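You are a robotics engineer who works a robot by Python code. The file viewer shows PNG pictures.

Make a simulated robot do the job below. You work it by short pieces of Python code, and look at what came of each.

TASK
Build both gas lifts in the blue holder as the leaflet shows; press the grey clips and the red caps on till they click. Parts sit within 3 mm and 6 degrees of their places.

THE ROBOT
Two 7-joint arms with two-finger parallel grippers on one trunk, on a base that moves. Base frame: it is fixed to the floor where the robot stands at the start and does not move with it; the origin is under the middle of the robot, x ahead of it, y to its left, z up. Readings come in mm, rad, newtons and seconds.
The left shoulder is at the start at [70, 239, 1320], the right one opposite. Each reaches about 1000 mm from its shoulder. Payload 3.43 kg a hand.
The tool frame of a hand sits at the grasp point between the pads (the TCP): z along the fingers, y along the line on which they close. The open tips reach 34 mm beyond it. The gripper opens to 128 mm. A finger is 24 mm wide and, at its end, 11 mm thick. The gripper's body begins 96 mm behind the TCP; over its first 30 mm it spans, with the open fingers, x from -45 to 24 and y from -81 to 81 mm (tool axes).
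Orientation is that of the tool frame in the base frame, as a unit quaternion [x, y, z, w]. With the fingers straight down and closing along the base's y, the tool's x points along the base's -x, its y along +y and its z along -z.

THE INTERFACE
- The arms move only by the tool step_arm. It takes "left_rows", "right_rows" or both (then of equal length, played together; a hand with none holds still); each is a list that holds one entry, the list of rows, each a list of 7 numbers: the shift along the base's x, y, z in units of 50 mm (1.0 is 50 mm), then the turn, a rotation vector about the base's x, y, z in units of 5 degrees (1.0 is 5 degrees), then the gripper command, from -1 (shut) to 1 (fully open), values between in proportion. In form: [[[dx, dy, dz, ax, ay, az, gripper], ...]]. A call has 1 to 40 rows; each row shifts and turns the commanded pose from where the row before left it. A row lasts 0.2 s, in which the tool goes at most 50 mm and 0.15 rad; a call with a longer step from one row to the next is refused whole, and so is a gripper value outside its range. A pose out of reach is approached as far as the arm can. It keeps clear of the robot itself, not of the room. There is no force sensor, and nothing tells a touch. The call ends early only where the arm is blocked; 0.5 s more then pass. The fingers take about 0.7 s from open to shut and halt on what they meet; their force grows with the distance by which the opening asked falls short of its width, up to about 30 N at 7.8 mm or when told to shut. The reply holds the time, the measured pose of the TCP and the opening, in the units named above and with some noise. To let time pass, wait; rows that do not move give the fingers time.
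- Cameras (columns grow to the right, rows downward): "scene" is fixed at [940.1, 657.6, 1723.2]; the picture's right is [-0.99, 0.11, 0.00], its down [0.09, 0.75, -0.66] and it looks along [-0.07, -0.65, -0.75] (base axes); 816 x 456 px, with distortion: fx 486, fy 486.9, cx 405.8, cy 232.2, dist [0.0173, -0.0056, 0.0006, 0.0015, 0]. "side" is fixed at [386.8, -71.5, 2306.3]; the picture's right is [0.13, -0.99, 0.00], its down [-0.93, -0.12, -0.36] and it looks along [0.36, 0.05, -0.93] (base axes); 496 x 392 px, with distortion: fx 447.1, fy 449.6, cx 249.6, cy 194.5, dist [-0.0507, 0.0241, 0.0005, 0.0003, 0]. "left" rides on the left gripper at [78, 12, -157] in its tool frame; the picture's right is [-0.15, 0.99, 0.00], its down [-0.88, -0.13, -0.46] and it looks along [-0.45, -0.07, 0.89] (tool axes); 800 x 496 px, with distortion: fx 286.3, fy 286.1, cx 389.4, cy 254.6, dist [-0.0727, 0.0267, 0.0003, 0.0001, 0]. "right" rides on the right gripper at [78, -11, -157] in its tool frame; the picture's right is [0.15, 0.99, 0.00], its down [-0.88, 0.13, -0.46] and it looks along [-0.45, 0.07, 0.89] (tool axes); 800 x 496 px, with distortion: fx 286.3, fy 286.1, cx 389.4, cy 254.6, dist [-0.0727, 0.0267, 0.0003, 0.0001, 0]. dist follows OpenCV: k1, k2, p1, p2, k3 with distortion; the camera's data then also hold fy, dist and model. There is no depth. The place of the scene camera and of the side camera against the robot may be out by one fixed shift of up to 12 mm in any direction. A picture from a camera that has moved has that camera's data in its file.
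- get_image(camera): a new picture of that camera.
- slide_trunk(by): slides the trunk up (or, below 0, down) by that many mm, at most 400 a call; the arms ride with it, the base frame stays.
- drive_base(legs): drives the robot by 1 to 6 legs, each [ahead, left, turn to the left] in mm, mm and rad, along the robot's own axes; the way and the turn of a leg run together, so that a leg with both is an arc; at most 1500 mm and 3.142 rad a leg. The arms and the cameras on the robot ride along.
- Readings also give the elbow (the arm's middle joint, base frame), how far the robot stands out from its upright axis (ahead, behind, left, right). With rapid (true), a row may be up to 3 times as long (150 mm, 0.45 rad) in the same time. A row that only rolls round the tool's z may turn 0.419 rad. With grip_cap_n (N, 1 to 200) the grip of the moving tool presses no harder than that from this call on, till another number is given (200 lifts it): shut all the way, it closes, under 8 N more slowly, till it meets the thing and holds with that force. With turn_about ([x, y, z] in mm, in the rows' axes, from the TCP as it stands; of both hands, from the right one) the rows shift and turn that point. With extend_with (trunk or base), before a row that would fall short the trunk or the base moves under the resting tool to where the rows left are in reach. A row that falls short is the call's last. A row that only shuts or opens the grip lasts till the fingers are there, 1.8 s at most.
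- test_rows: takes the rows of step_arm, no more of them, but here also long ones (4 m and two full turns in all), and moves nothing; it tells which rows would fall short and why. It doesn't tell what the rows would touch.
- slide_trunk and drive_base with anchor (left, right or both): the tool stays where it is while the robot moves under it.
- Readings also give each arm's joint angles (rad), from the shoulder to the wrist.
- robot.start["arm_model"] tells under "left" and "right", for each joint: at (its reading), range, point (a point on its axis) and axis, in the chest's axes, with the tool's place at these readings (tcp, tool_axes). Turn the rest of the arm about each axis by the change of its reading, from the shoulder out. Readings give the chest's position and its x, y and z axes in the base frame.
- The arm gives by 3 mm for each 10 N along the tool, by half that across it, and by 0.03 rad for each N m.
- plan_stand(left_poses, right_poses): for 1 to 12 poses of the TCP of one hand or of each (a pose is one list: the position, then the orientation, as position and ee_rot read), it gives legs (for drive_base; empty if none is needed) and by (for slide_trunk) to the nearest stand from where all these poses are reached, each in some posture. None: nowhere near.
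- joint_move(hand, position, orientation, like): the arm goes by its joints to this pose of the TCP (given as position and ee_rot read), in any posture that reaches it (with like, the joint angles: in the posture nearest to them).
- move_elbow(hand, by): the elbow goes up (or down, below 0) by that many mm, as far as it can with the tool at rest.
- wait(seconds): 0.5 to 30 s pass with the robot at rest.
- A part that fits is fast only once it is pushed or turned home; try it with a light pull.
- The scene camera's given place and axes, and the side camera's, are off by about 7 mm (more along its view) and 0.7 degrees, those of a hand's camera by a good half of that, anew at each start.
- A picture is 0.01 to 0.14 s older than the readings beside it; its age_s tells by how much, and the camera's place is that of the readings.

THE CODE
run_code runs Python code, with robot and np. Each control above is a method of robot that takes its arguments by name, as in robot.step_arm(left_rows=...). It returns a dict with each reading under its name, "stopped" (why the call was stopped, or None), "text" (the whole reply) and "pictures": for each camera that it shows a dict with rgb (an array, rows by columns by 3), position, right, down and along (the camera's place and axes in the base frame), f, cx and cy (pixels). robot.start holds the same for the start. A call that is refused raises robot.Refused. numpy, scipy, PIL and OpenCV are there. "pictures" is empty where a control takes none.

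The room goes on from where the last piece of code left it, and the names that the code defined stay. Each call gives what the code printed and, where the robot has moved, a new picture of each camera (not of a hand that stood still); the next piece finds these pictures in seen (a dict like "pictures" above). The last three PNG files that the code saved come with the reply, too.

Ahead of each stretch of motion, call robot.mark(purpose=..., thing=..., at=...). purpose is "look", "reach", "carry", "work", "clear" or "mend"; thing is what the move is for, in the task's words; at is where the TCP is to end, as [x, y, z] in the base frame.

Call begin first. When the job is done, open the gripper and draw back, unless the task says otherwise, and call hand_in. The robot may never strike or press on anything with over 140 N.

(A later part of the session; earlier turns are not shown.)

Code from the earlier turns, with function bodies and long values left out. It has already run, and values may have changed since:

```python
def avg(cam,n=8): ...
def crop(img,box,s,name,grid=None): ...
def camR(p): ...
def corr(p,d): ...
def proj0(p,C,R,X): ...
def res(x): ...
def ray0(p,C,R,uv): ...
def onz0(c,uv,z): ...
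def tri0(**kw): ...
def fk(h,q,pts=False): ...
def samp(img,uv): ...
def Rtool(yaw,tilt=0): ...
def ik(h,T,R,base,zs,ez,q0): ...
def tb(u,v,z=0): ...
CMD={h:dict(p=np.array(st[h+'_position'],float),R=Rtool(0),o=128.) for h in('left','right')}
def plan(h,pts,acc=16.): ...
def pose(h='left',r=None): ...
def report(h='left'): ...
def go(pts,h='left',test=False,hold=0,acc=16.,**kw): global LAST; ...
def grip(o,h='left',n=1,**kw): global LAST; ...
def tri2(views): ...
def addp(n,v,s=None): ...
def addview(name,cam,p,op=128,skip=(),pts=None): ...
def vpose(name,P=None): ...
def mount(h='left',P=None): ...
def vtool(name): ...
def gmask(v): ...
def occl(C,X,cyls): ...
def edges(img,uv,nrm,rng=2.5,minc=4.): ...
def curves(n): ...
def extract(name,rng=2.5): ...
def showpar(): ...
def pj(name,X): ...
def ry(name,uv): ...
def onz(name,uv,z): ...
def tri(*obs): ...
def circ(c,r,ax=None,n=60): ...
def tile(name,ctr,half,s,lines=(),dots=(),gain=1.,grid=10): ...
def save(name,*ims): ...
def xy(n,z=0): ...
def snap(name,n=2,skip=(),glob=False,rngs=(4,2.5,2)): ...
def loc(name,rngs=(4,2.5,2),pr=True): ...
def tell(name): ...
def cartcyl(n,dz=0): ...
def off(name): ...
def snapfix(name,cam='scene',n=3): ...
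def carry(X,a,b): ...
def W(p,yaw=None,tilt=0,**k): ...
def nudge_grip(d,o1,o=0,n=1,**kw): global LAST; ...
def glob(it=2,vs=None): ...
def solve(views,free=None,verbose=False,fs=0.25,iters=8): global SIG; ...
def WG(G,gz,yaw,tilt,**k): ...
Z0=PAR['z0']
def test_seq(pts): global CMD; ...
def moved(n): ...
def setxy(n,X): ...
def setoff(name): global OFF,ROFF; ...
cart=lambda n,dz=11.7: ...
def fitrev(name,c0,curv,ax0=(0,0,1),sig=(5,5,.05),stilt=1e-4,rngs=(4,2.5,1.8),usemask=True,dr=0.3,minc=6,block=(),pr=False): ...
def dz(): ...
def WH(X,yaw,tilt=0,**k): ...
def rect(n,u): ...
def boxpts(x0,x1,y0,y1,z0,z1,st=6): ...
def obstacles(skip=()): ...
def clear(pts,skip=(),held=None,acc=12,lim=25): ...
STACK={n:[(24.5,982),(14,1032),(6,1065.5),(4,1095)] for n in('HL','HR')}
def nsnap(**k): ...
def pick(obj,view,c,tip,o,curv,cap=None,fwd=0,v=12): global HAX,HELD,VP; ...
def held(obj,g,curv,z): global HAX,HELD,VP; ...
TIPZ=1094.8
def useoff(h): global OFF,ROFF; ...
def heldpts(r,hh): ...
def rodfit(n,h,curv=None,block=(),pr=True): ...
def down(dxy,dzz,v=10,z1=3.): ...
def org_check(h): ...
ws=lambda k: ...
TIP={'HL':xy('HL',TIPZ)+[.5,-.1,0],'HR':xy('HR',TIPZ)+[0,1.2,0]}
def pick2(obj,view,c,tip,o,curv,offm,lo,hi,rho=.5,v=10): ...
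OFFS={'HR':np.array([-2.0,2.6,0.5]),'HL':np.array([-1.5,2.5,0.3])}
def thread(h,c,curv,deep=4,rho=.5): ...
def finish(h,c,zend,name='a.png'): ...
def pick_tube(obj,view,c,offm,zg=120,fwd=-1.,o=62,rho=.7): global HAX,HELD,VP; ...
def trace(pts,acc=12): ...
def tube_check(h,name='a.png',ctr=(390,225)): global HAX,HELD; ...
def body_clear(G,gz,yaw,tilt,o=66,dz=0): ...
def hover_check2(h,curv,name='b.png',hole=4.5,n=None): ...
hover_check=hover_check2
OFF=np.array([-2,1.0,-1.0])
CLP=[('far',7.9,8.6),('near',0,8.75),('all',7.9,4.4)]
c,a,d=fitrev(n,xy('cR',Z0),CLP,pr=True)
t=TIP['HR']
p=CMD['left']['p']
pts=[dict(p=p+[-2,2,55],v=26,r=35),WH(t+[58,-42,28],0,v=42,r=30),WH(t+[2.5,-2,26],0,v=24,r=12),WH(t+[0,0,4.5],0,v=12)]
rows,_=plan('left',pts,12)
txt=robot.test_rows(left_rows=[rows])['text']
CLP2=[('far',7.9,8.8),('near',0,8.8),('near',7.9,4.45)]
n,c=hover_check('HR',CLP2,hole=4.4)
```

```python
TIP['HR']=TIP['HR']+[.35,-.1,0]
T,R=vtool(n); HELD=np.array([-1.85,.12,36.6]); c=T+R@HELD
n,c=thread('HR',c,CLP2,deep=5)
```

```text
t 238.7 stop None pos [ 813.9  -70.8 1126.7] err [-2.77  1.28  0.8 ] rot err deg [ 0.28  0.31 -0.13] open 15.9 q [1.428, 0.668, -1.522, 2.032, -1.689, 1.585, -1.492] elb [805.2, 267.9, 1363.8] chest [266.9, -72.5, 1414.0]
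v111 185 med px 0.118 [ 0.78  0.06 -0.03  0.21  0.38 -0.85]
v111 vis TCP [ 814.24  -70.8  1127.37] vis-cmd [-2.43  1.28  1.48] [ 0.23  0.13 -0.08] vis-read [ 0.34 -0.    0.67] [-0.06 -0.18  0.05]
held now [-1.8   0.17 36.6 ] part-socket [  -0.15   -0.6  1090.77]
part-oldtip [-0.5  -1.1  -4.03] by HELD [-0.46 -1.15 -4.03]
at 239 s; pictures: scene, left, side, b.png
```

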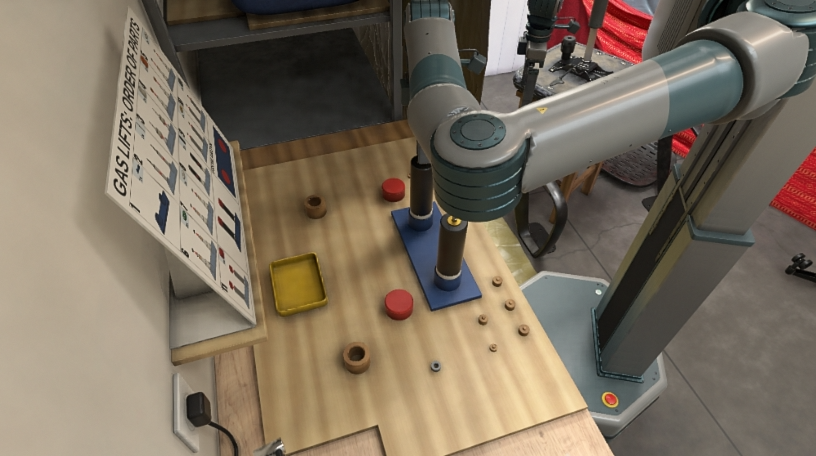

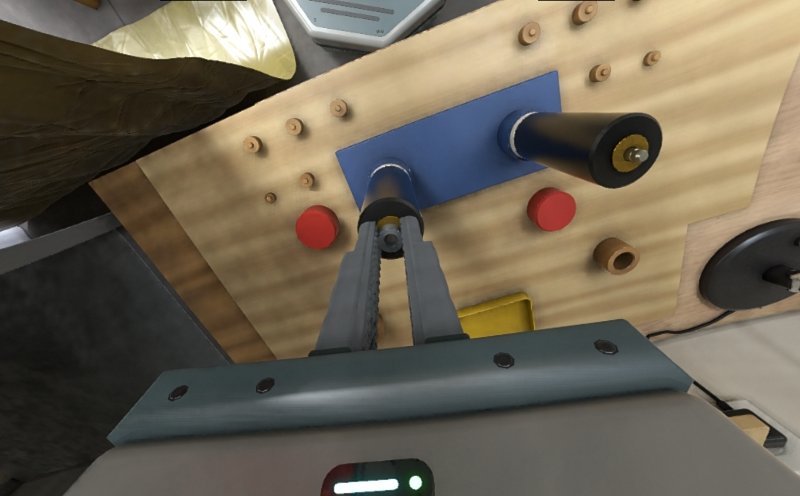

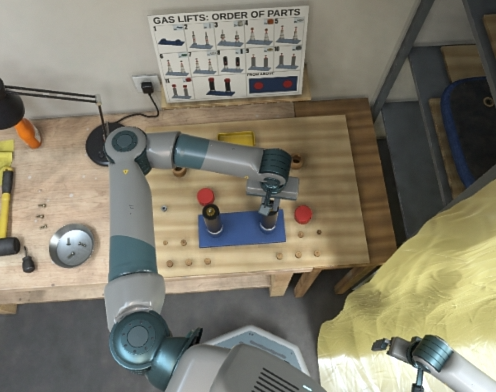

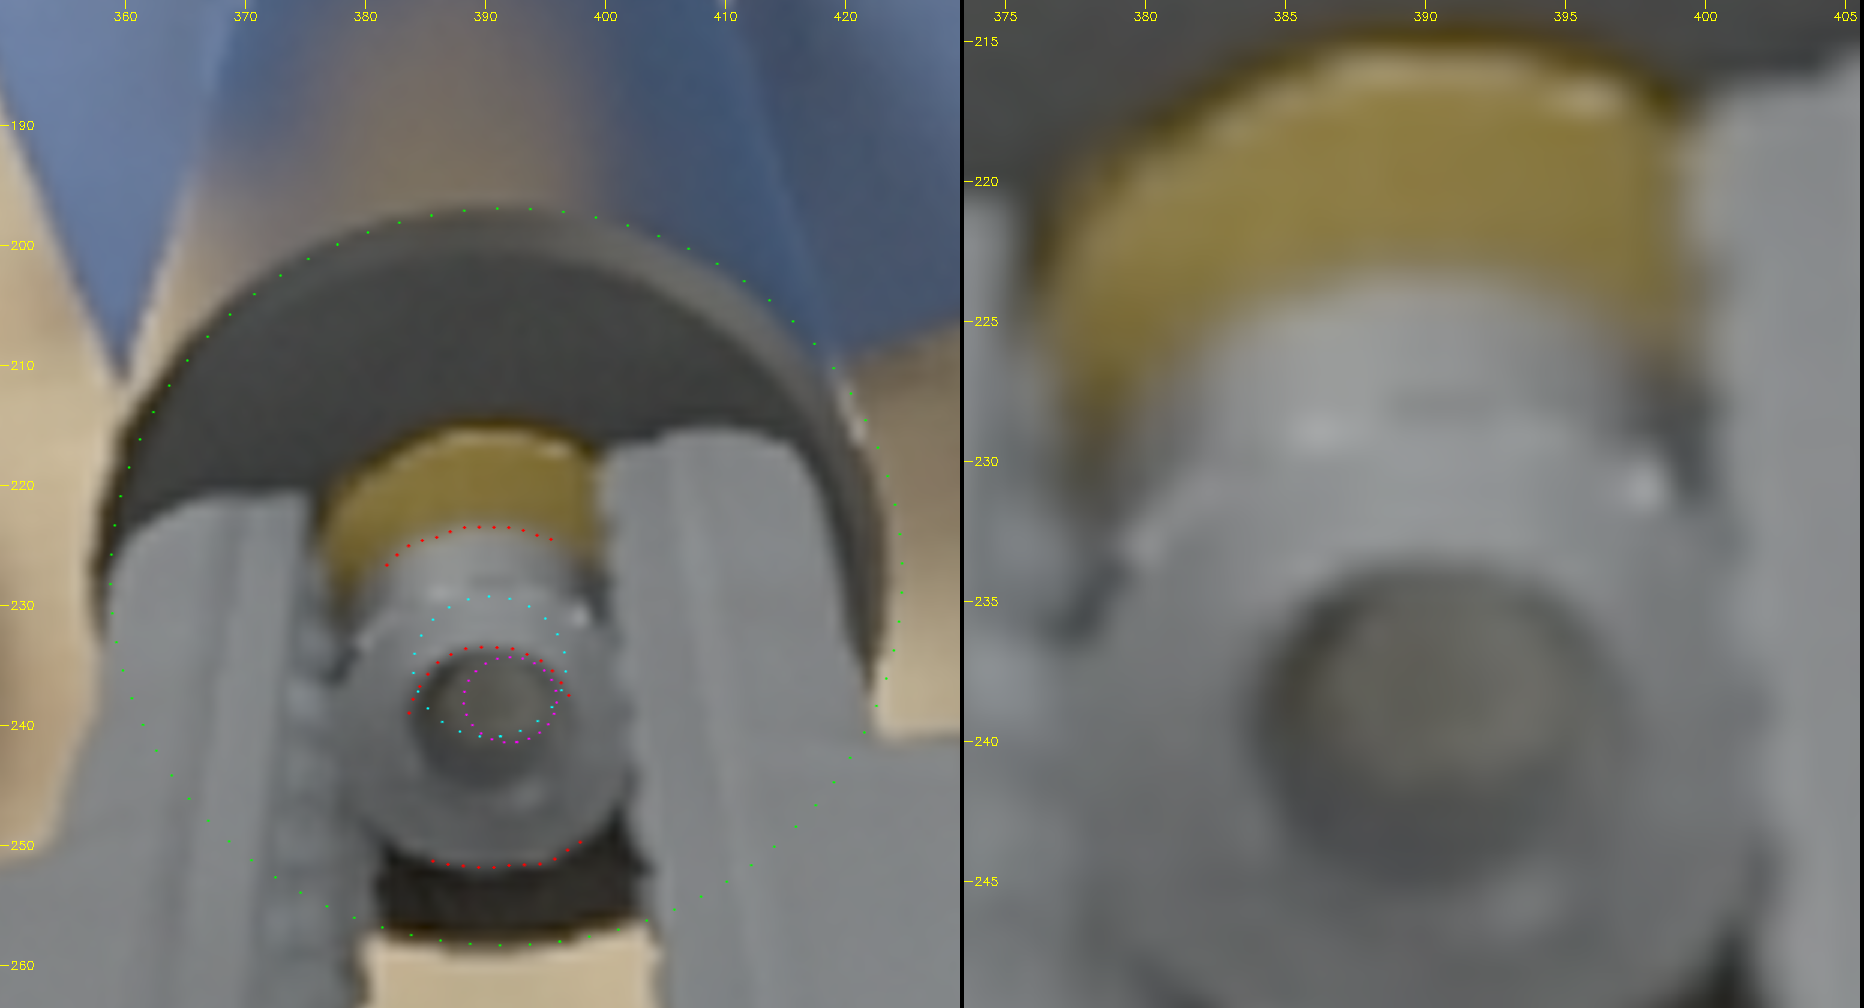

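```python
robot.mark(purpose='work',thing='grey clip (right lift)',at=[814.6,-69.6,1119.2])
p=CMD['left']['p']
go([dict(p=p+[.3,.5,-7],v=4,r=1),dict(p=p+[.4,1.9,-15.7],v=3)],acc=5)
def press_check(h,curv,name='b.png'):
    n=nsnap(); T,R=vtool(n); c,a,d=fitrev(n,T+R@HELD,curv,sig=(.15,1,2),dr=.1,rngs=(2.5,2,1.5)); o=off(n)
    print('in hand',R.T@(c-T),'underside z by HELD %.2f'%(T+R@HELD)[2],'xy-tip',(T+R@HELD-TIP[h])[:2],'load ~%.0f N'%((o[2]-OFFS[h][2])/.3))
    save(name,tile(n,(390,228),(40,42),12,[circ(TIP[h],2.7,n=24),circ(TIP[h]-[0,0,12.2],12,n=40),circ(TIP[h]-[0,0,16.2],24.6,n=80)],dots=d,gain=1.6),tile(n,(390,234),(18,20),25,gain=1.8,grid=5))
    return n
n=press_check('HR',CLP2)
```

```text
t 240.4 stop None pos [ 814.3  -70.8 1120.5] err [-2.77 -0.62 10.3 ] rot err deg [ 0.06 -0.03  0.1 ] open 15.9 q [1.415, 0.672, -1.525, 2.03, -1.709, 1.573, -1.494] elb [806.7, 269.5, 1356.5] chest [264.7, -72.9, 1413.7]
v112 181 med px 0.102 [ 0.32  0.26 -0.32  0.15 -0.   -1.45]
v112 vis TCP [ 814.24  -69.75 1121.17] vis-cmd [-2.82  0.43 10.97] [-0.05 -0.23  0.19] vis-read [-0.06  1.05  0.67] [-0.1  -0.2   0.09]
in hand [-1.83  0.48 36.51] underside z by HELD 1084.58 xy-tip [-0.22 -0.26] load ~34 N
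at 240 s; pictures: scene, left, side, b.png
```

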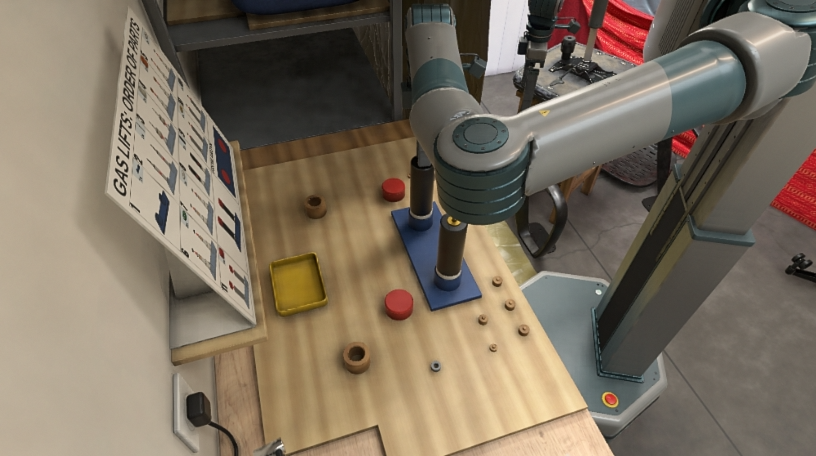

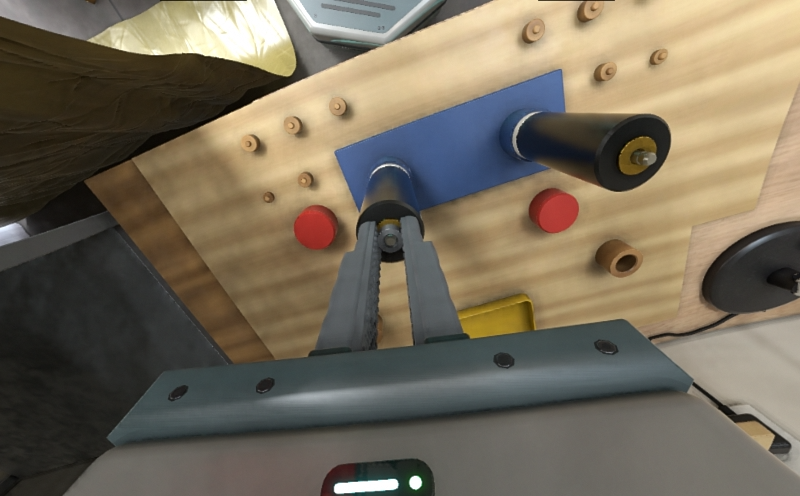

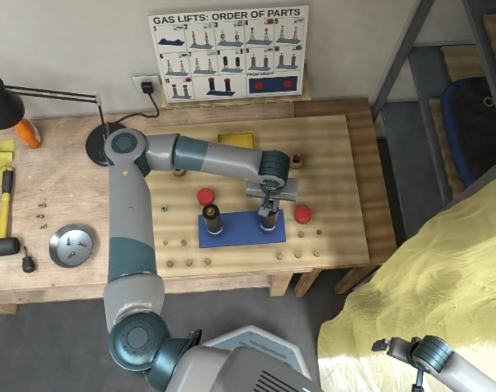

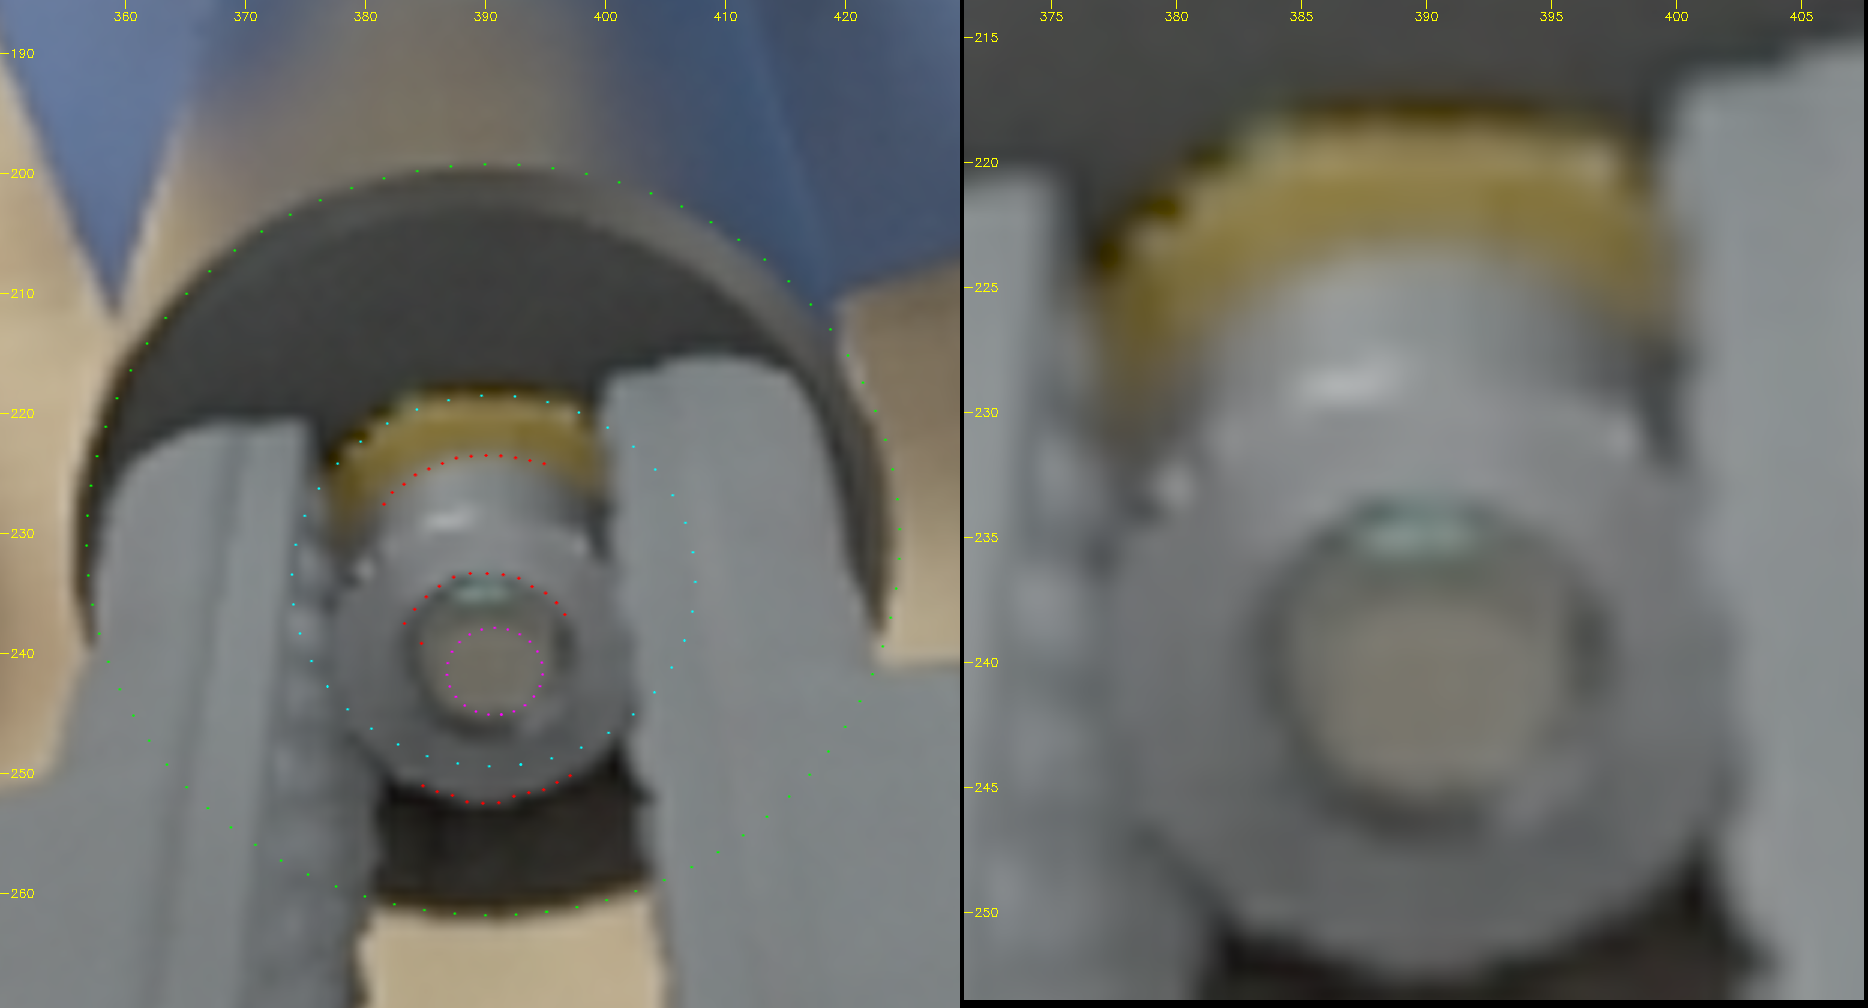

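```python
for v in('v103','v104','v105','v106','v110','v111','v112'):
    c1,_,d1=fitrev(v,TIP['HL']-[0,0,14.3],[('far',-1,24.6)],sig=(.3,.3,2),dr=.15,rngs=(2.5,2,1.5))
    c2,_,d2=fitrev(v,TIP['HL']-[0,0,12],[('far',0,11.9)],sig=(.3,.3,2),dr=.1,rngs=(2,1.5,1.5))
    print(v,'tube',c1-xy('HL'),'brass',c2-xy('HL'))
t=TIP['HL']
L=[circ(np.r_[t[:2],z],r,n=40) for z,r in((1080.5,12),(1083,12),(TIPZ,2.7),(1087,4))]
save('b.png',tile('v112',np.r_[t[:2],1086],(24,22),20,L,gain=1.5,grid=5),tile('v112',np.r_[t[:2],1086],(24,22),20,gain=1.5,grid=5))
t=TIP['HR']
snapfix('sc10','scene'); save('a.png',tile('v91',np.r_[t[:2],1086],(24,22),20,[circ(np.r_[t[:2],z],r,n=30) for z,r in((1080.5,4.4),(1084,4),(TIPZ,2.7),(1088,4))],gain=1.8,grid=5),tile('v91',np.r_[t[:2],1086],(24,22),20,gain=1.8,grid=5))
```

```text
v103 tube [  -0.32   -0.21 1079.93] brass [  -0.19   -0.09 1084.08]
v104 tube [  -0.25   -0.24 1079.89] brass [  -0.09   -0.15 1083.85]
v105 tube [  -0.23   -0.24 1079.75] brass [  -0.11   -0.14 1083.73]
v106 tube [  -0.17   -0.26 1079.69] brass [  -0.06   -0.16 1083.65]
v110 tube [  -0.18   -0.27 1079.64] brass [  -0.04   -0.18 1083.65]
v111 tube [  -0.29   -0.23 1079.68] brass [  -0.09   -0.17 1083.63]
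v112 tube [  -0.25   -0.24 1079.8 ] brass [  -0.09   -0.15 1083.74]
at 240 s; pictures: b.png, a.png
```

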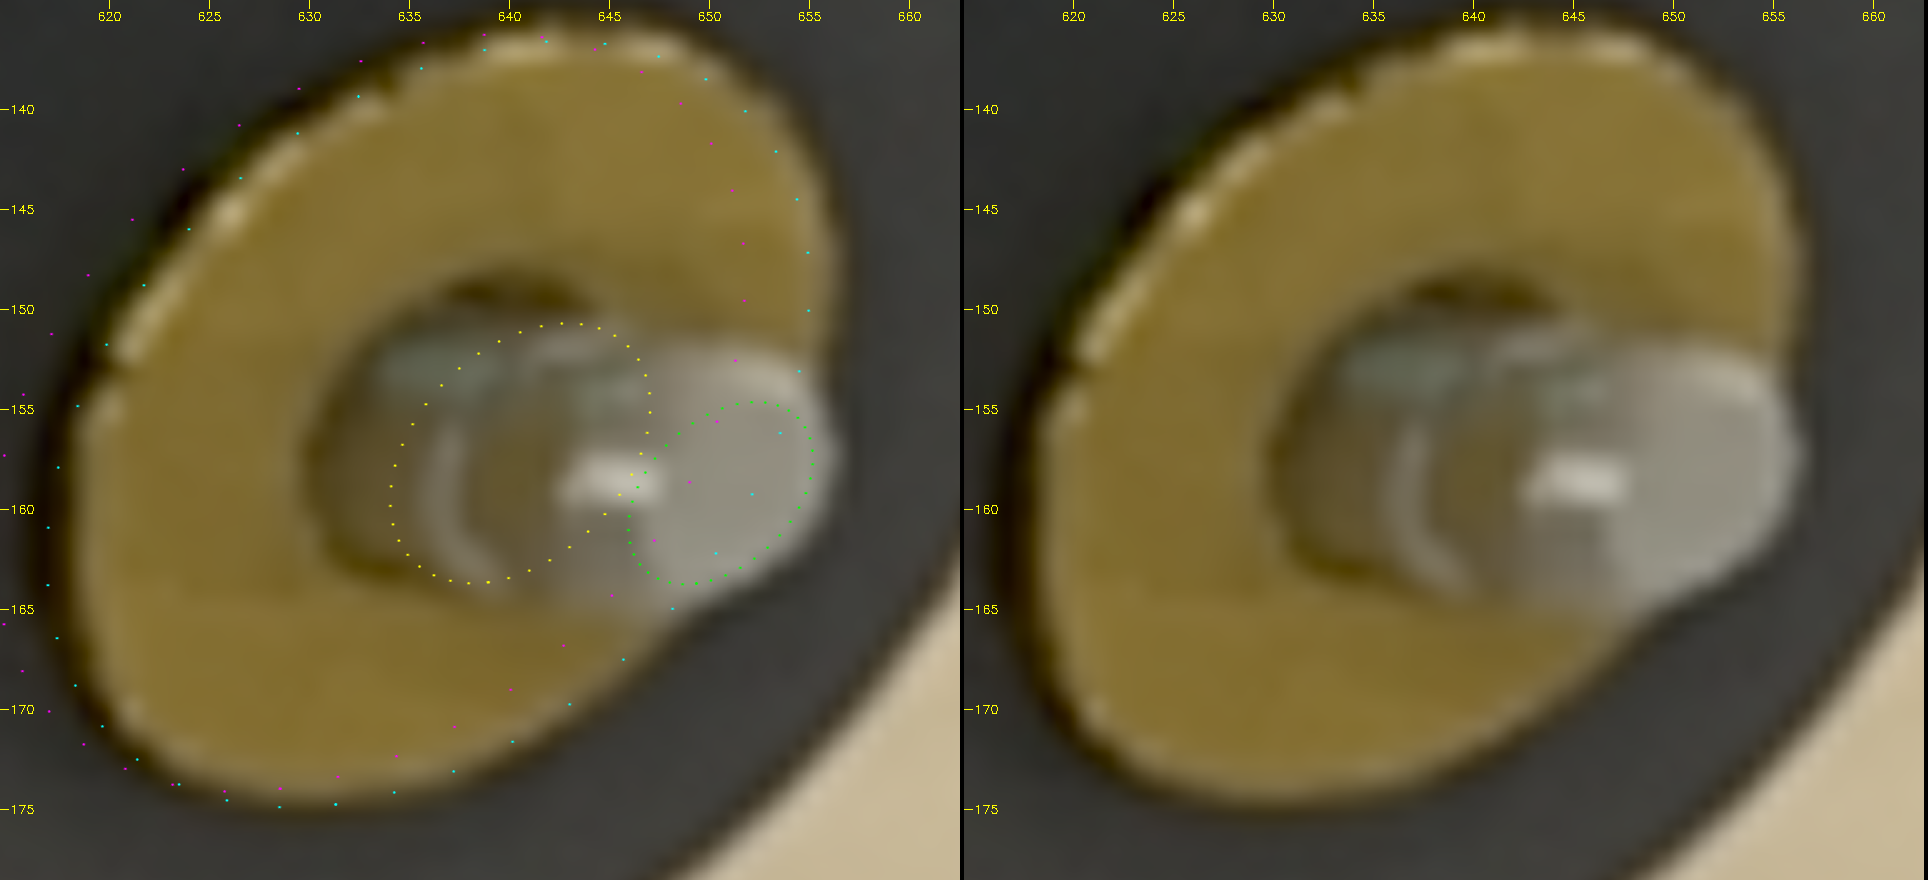

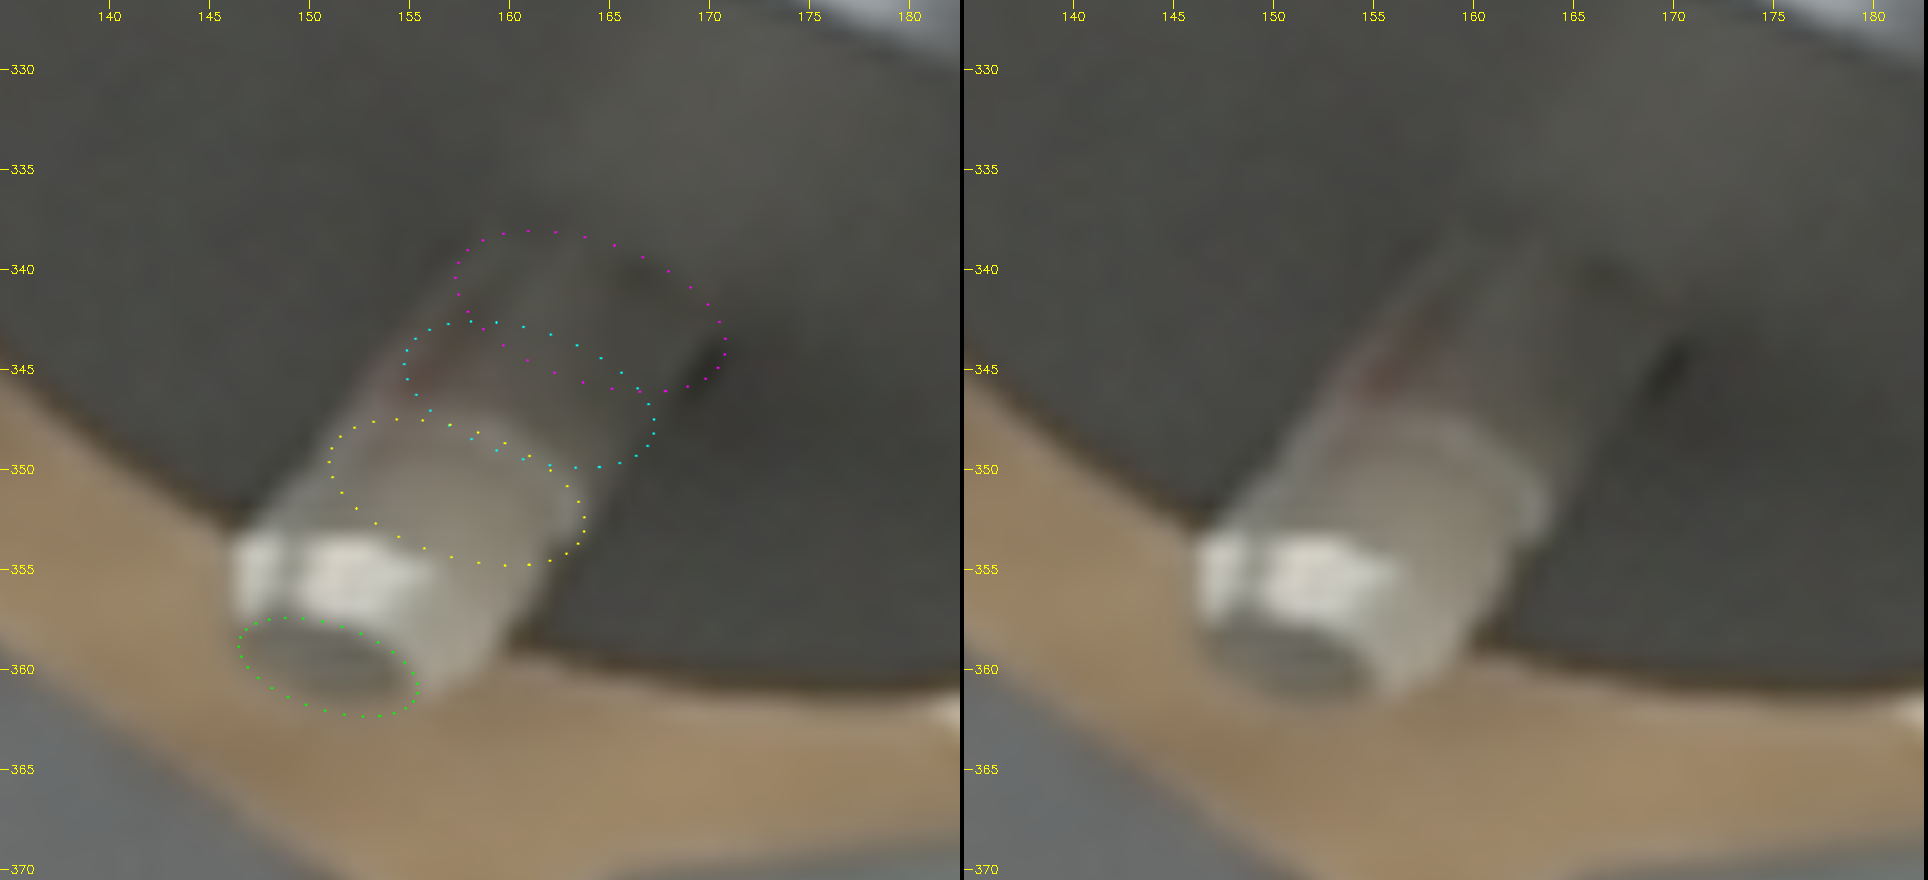

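```python
p=CMD['left']['p']
go([dict(p=p+[.3,1.1,-5],v=2.5)],acc=5)
n=press_check('HR',CLP2)
```

```text
t 241.1 stop None pos [ 814.2  -70.6 1120. ] err [-3.17 -1.52 14.8 ] rot err deg [-0.17 -0.26  0.33] open 15.8 q [1.412, 0.674, -1.525, 2.028, -1.712, 1.571, -1.494] elb [804.5, 270.8, 1358.8] chest [263.6, -73.7, 1412.4]
v113 185 med px 0.110 [ 0.69  0.25  0.49 -0.18  0.11 -0.33]
v113 vis TCP [ 814.58  -69.66 1120.87] vis-cmd [-2.78 -0.58 15.67] [-0.12 -0.31  0.33] vis-read [0.38 0.94 0.87] [ 0.05 -0.04  0.  ]
in hand [-1.84  0.31 36.18] underside z by HELD 1084.28 xy-tip [ 0.17 -0.22] load ~50 N
at 241 s; pictures: scene, side, b.png
```

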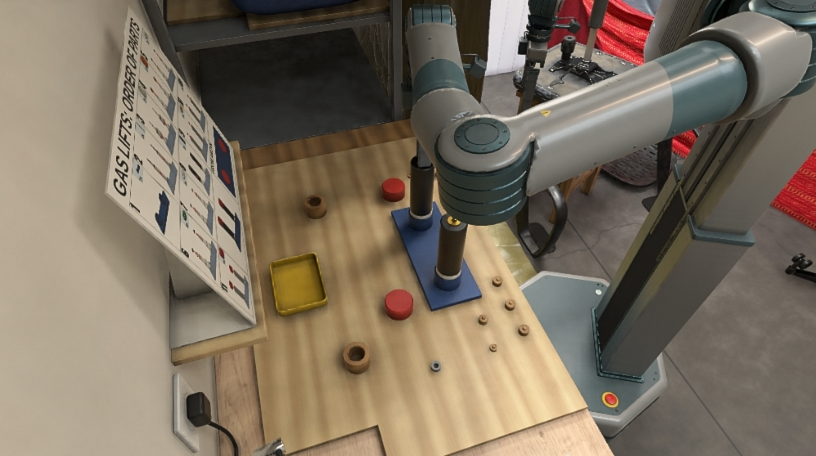

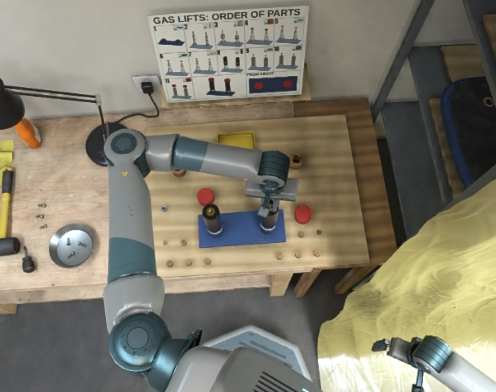

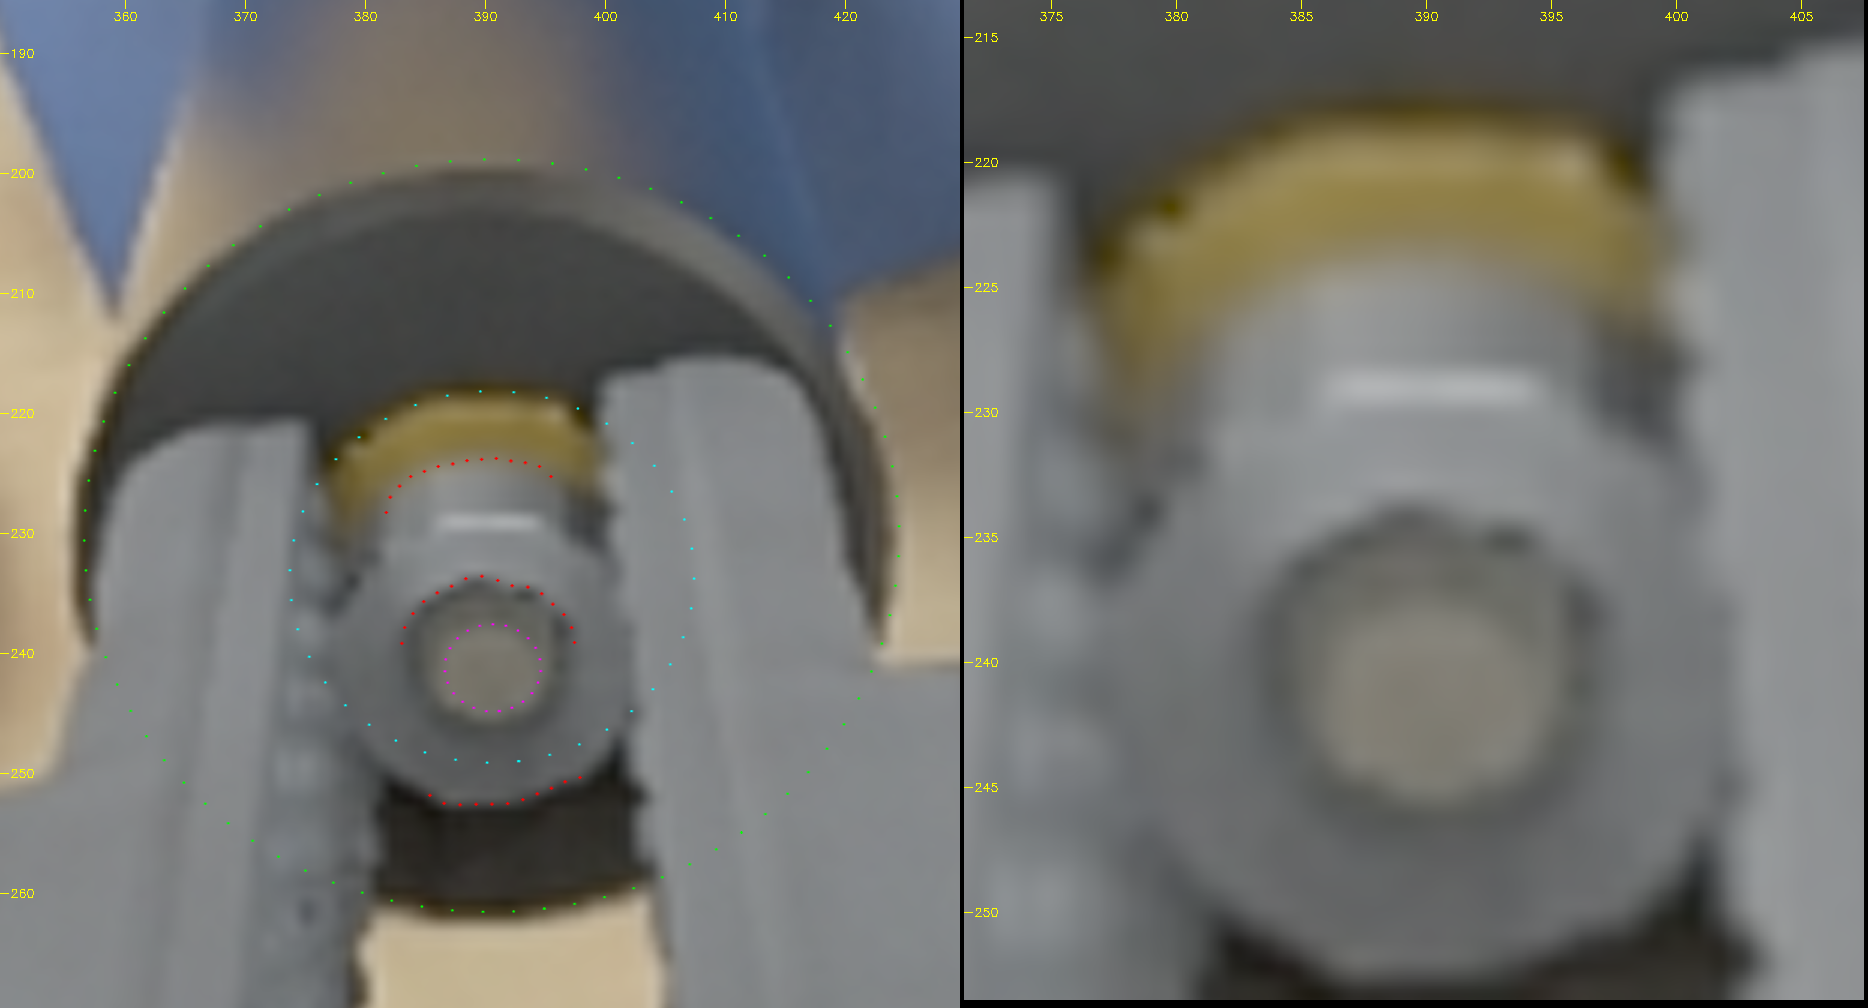

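```python
p=CMD['left']['p']; nP=n
go([dict(p=p+[-.5,-2.9,15],v=5,r=1),dict(p=p+[-.5,-2.9,20.5],v=3)],acc=5)
n=press_check('HR',CLP2)
save('a.png',tile(nP,(390,210),(45,60),8,gain=1.6),tile(n,(390,210),(45,60),8,gain=1.6))
```

```text
t 242.6 stop None pos [ 813.6  -72.3 1127.6] err [-3.27 -0.32  1.9 ] rot err deg [0.17 0.08 0.33] open 15.7 q [1.424, 0.668, -1.518, 2.035, -1.695, 1.587, -1.484] elb [805.2, 269.9, 1365.4] chest [267.1, -73.9, 1412.9]
v114 175 med px 0.109 [ 0.17 -0.53  0.11  1.07 -0.26 -2.12]
v114 vis TCP [ 814.41  -70.63 1127.07] vis-cmd [-2.46  1.35  1.37] [0.11 0.01 0.38] vis-read [ 0.81  1.67 -0.53] [-0.06 -0.07  0.05]
in hand [-1.84  0.17 36.25] underside z by HELD 1090.47 xy-tip [-0.21 -1.04] load ~2 N
at 243 s; pictures: scene, left, side, b.png, a.png
```

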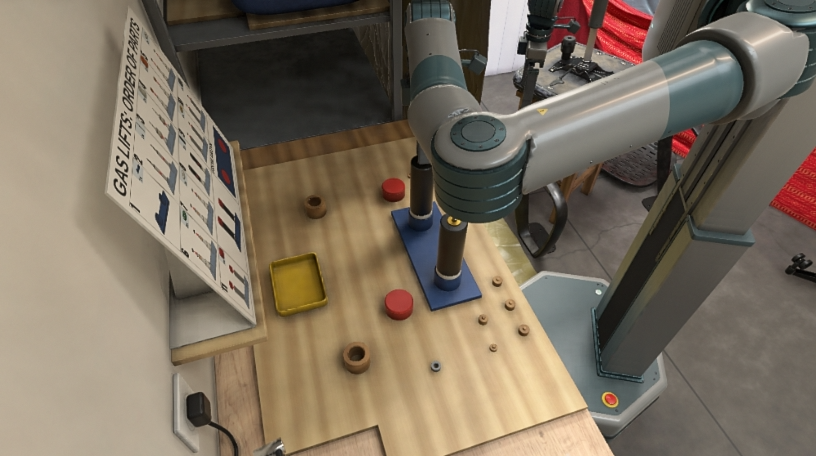

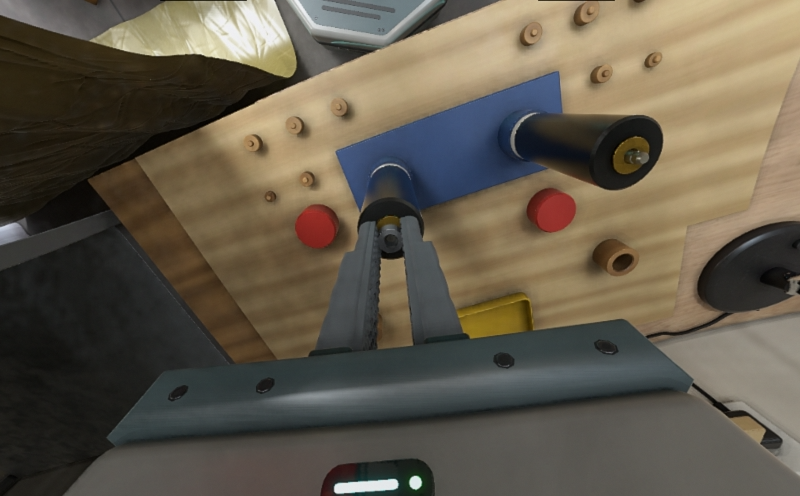

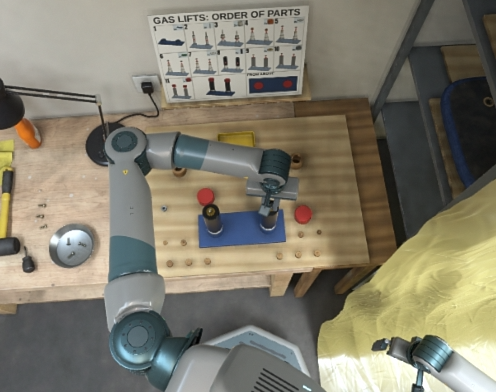

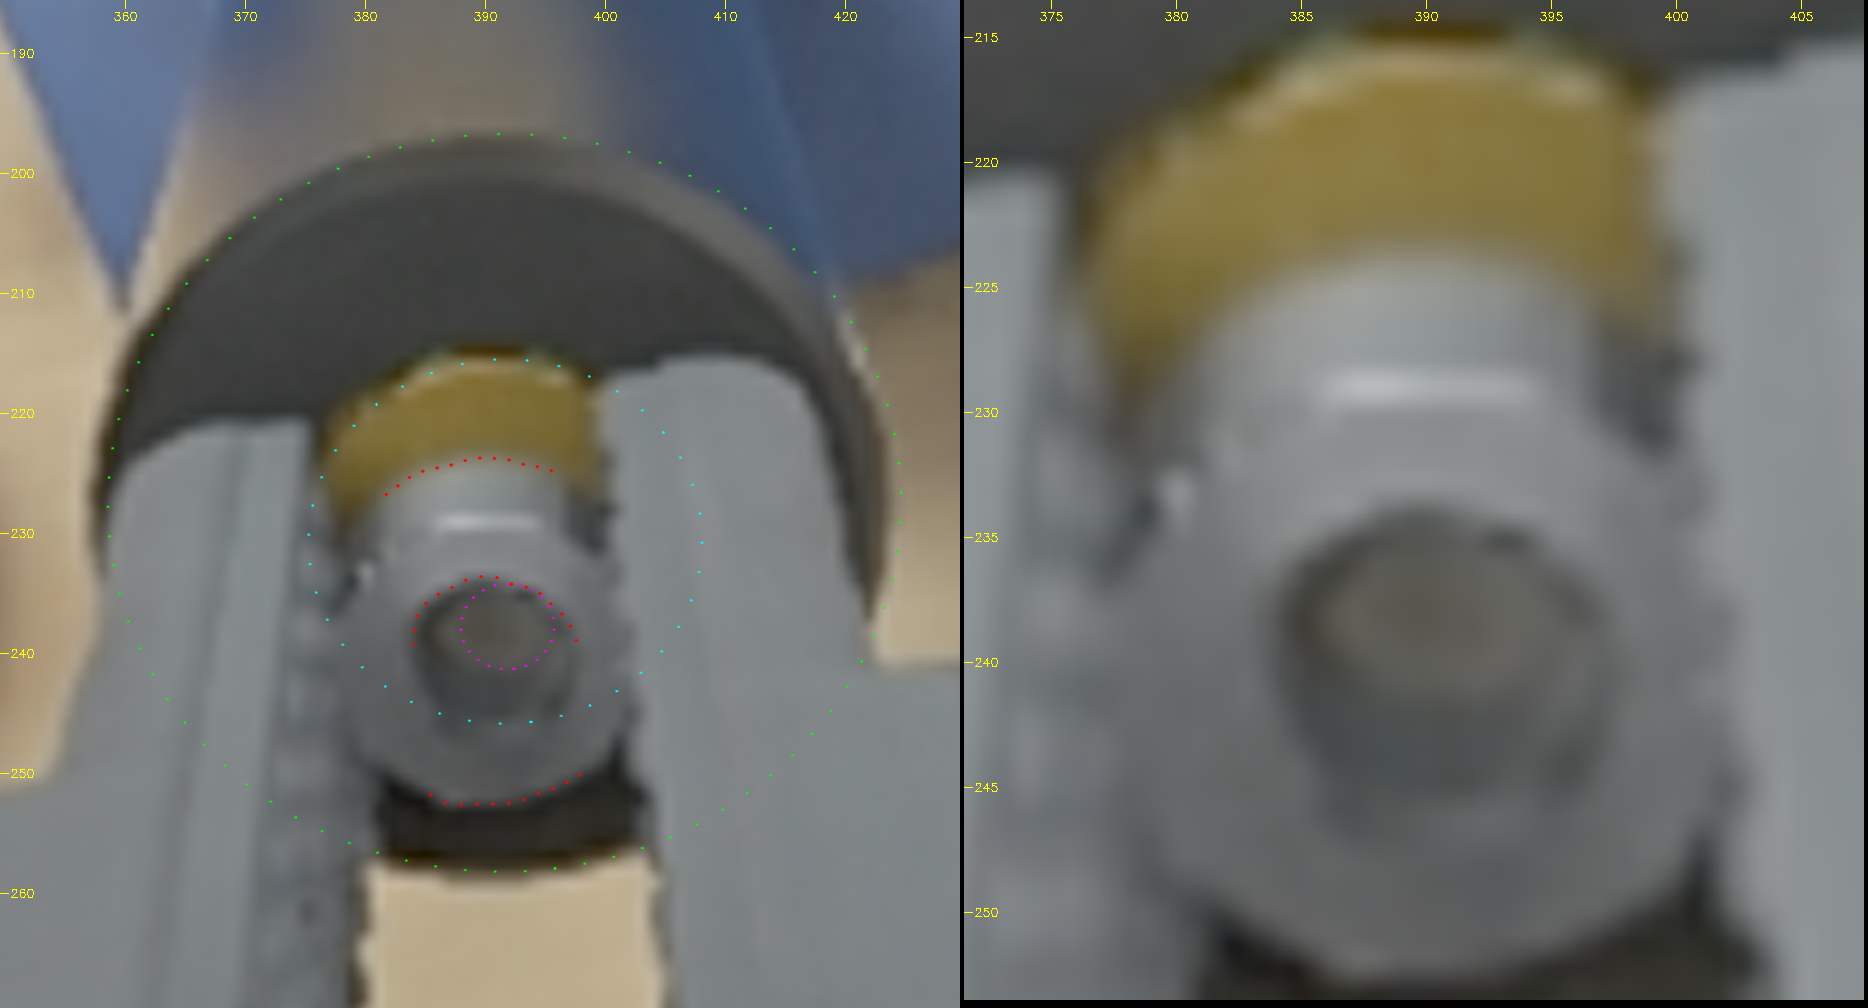

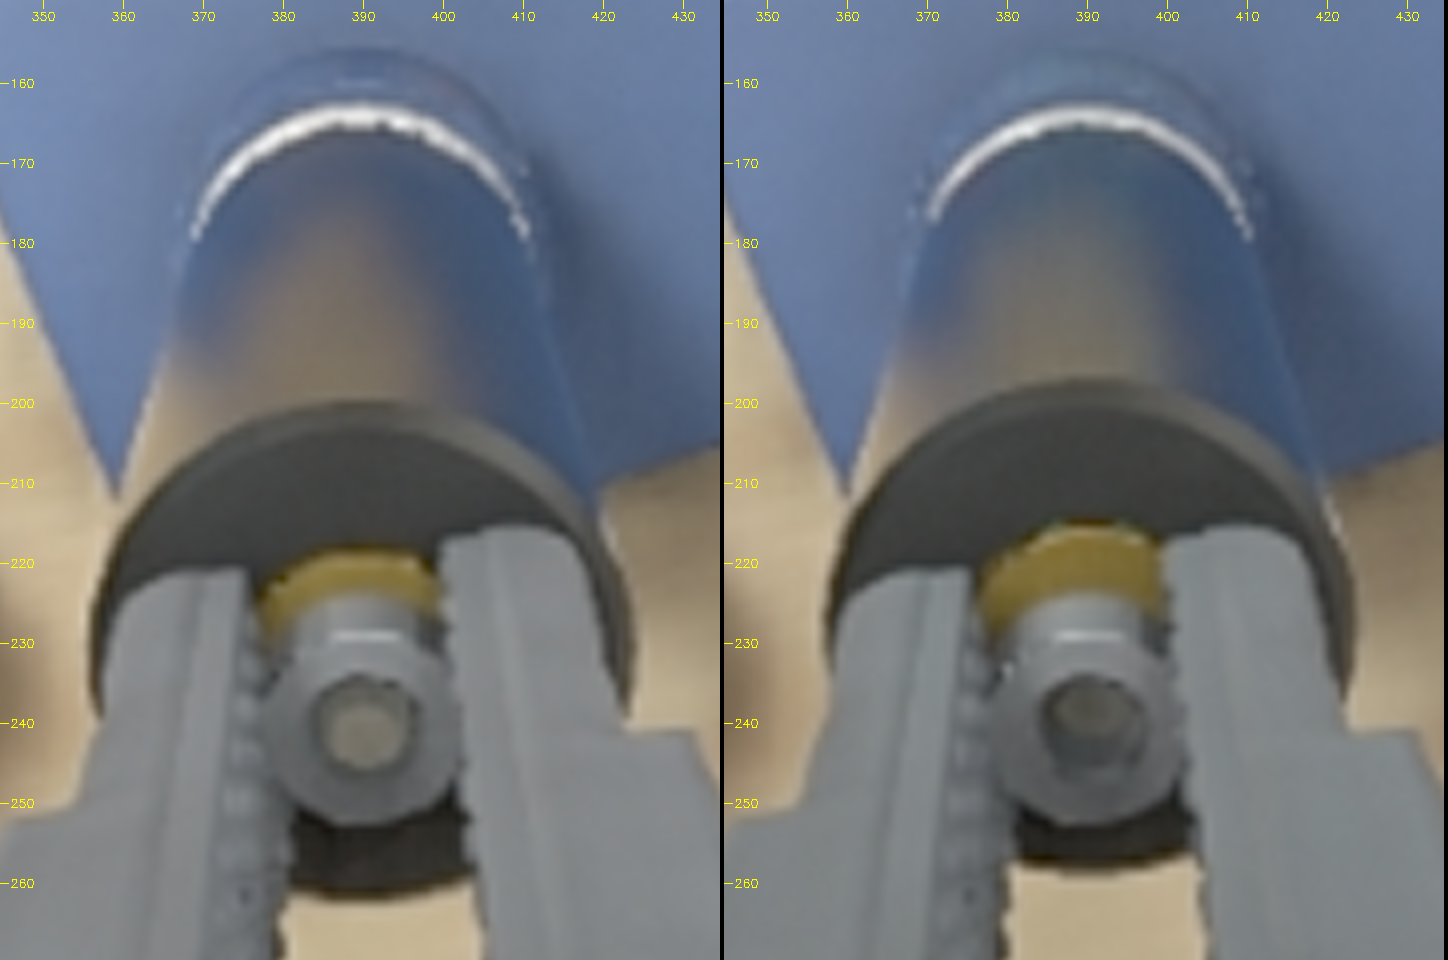

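```python
robot.mark(purpose='mend',thing='grey clip (right lift)',at=[814.6,-69.6,1139])
p=CMD['left']['p']
go([dict(p=p+[.2,.4,12],v=6)],acc=6)
HELD=np.array([-1.85,.15,36.25])
n,c=hover_check('HR',CLP2,hole=4.4)
```

```text
t 243.6 stop None pos [ 813.8  -70.8 1138.2] err [-3.27  0.78  0.5 ] rot err deg [0.17 0.08 0.33] open 15.7 q [1.461, 0.674, -1.525, 2.04, -1.662, 1.587, -1.48] elb [804.9, 270.0, 1373.5] chest [267.5, -72.4, 1411.8]
v115 179 med px 0.112 [ 0.    0.57  0.45 -0.89 -0.1  -0.64]
v115 vis TCP [ 814.4   -69.51 1139.03] vis-cmd [-2.67  2.07  1.33] [ 0.06 -0.03  0.37] vis-read [0.6  1.29 0.83] [-0.11 -0.11  0.04]
held now [-1.83  0.17 36.25] part-socket [   0.13    0.6  1102.79]
part-oldtip [-0.22  0.1   7.99] by HELD [-0.19  0.08  7.98]
at 244 s; pictures: scene, left, side, b.png
```

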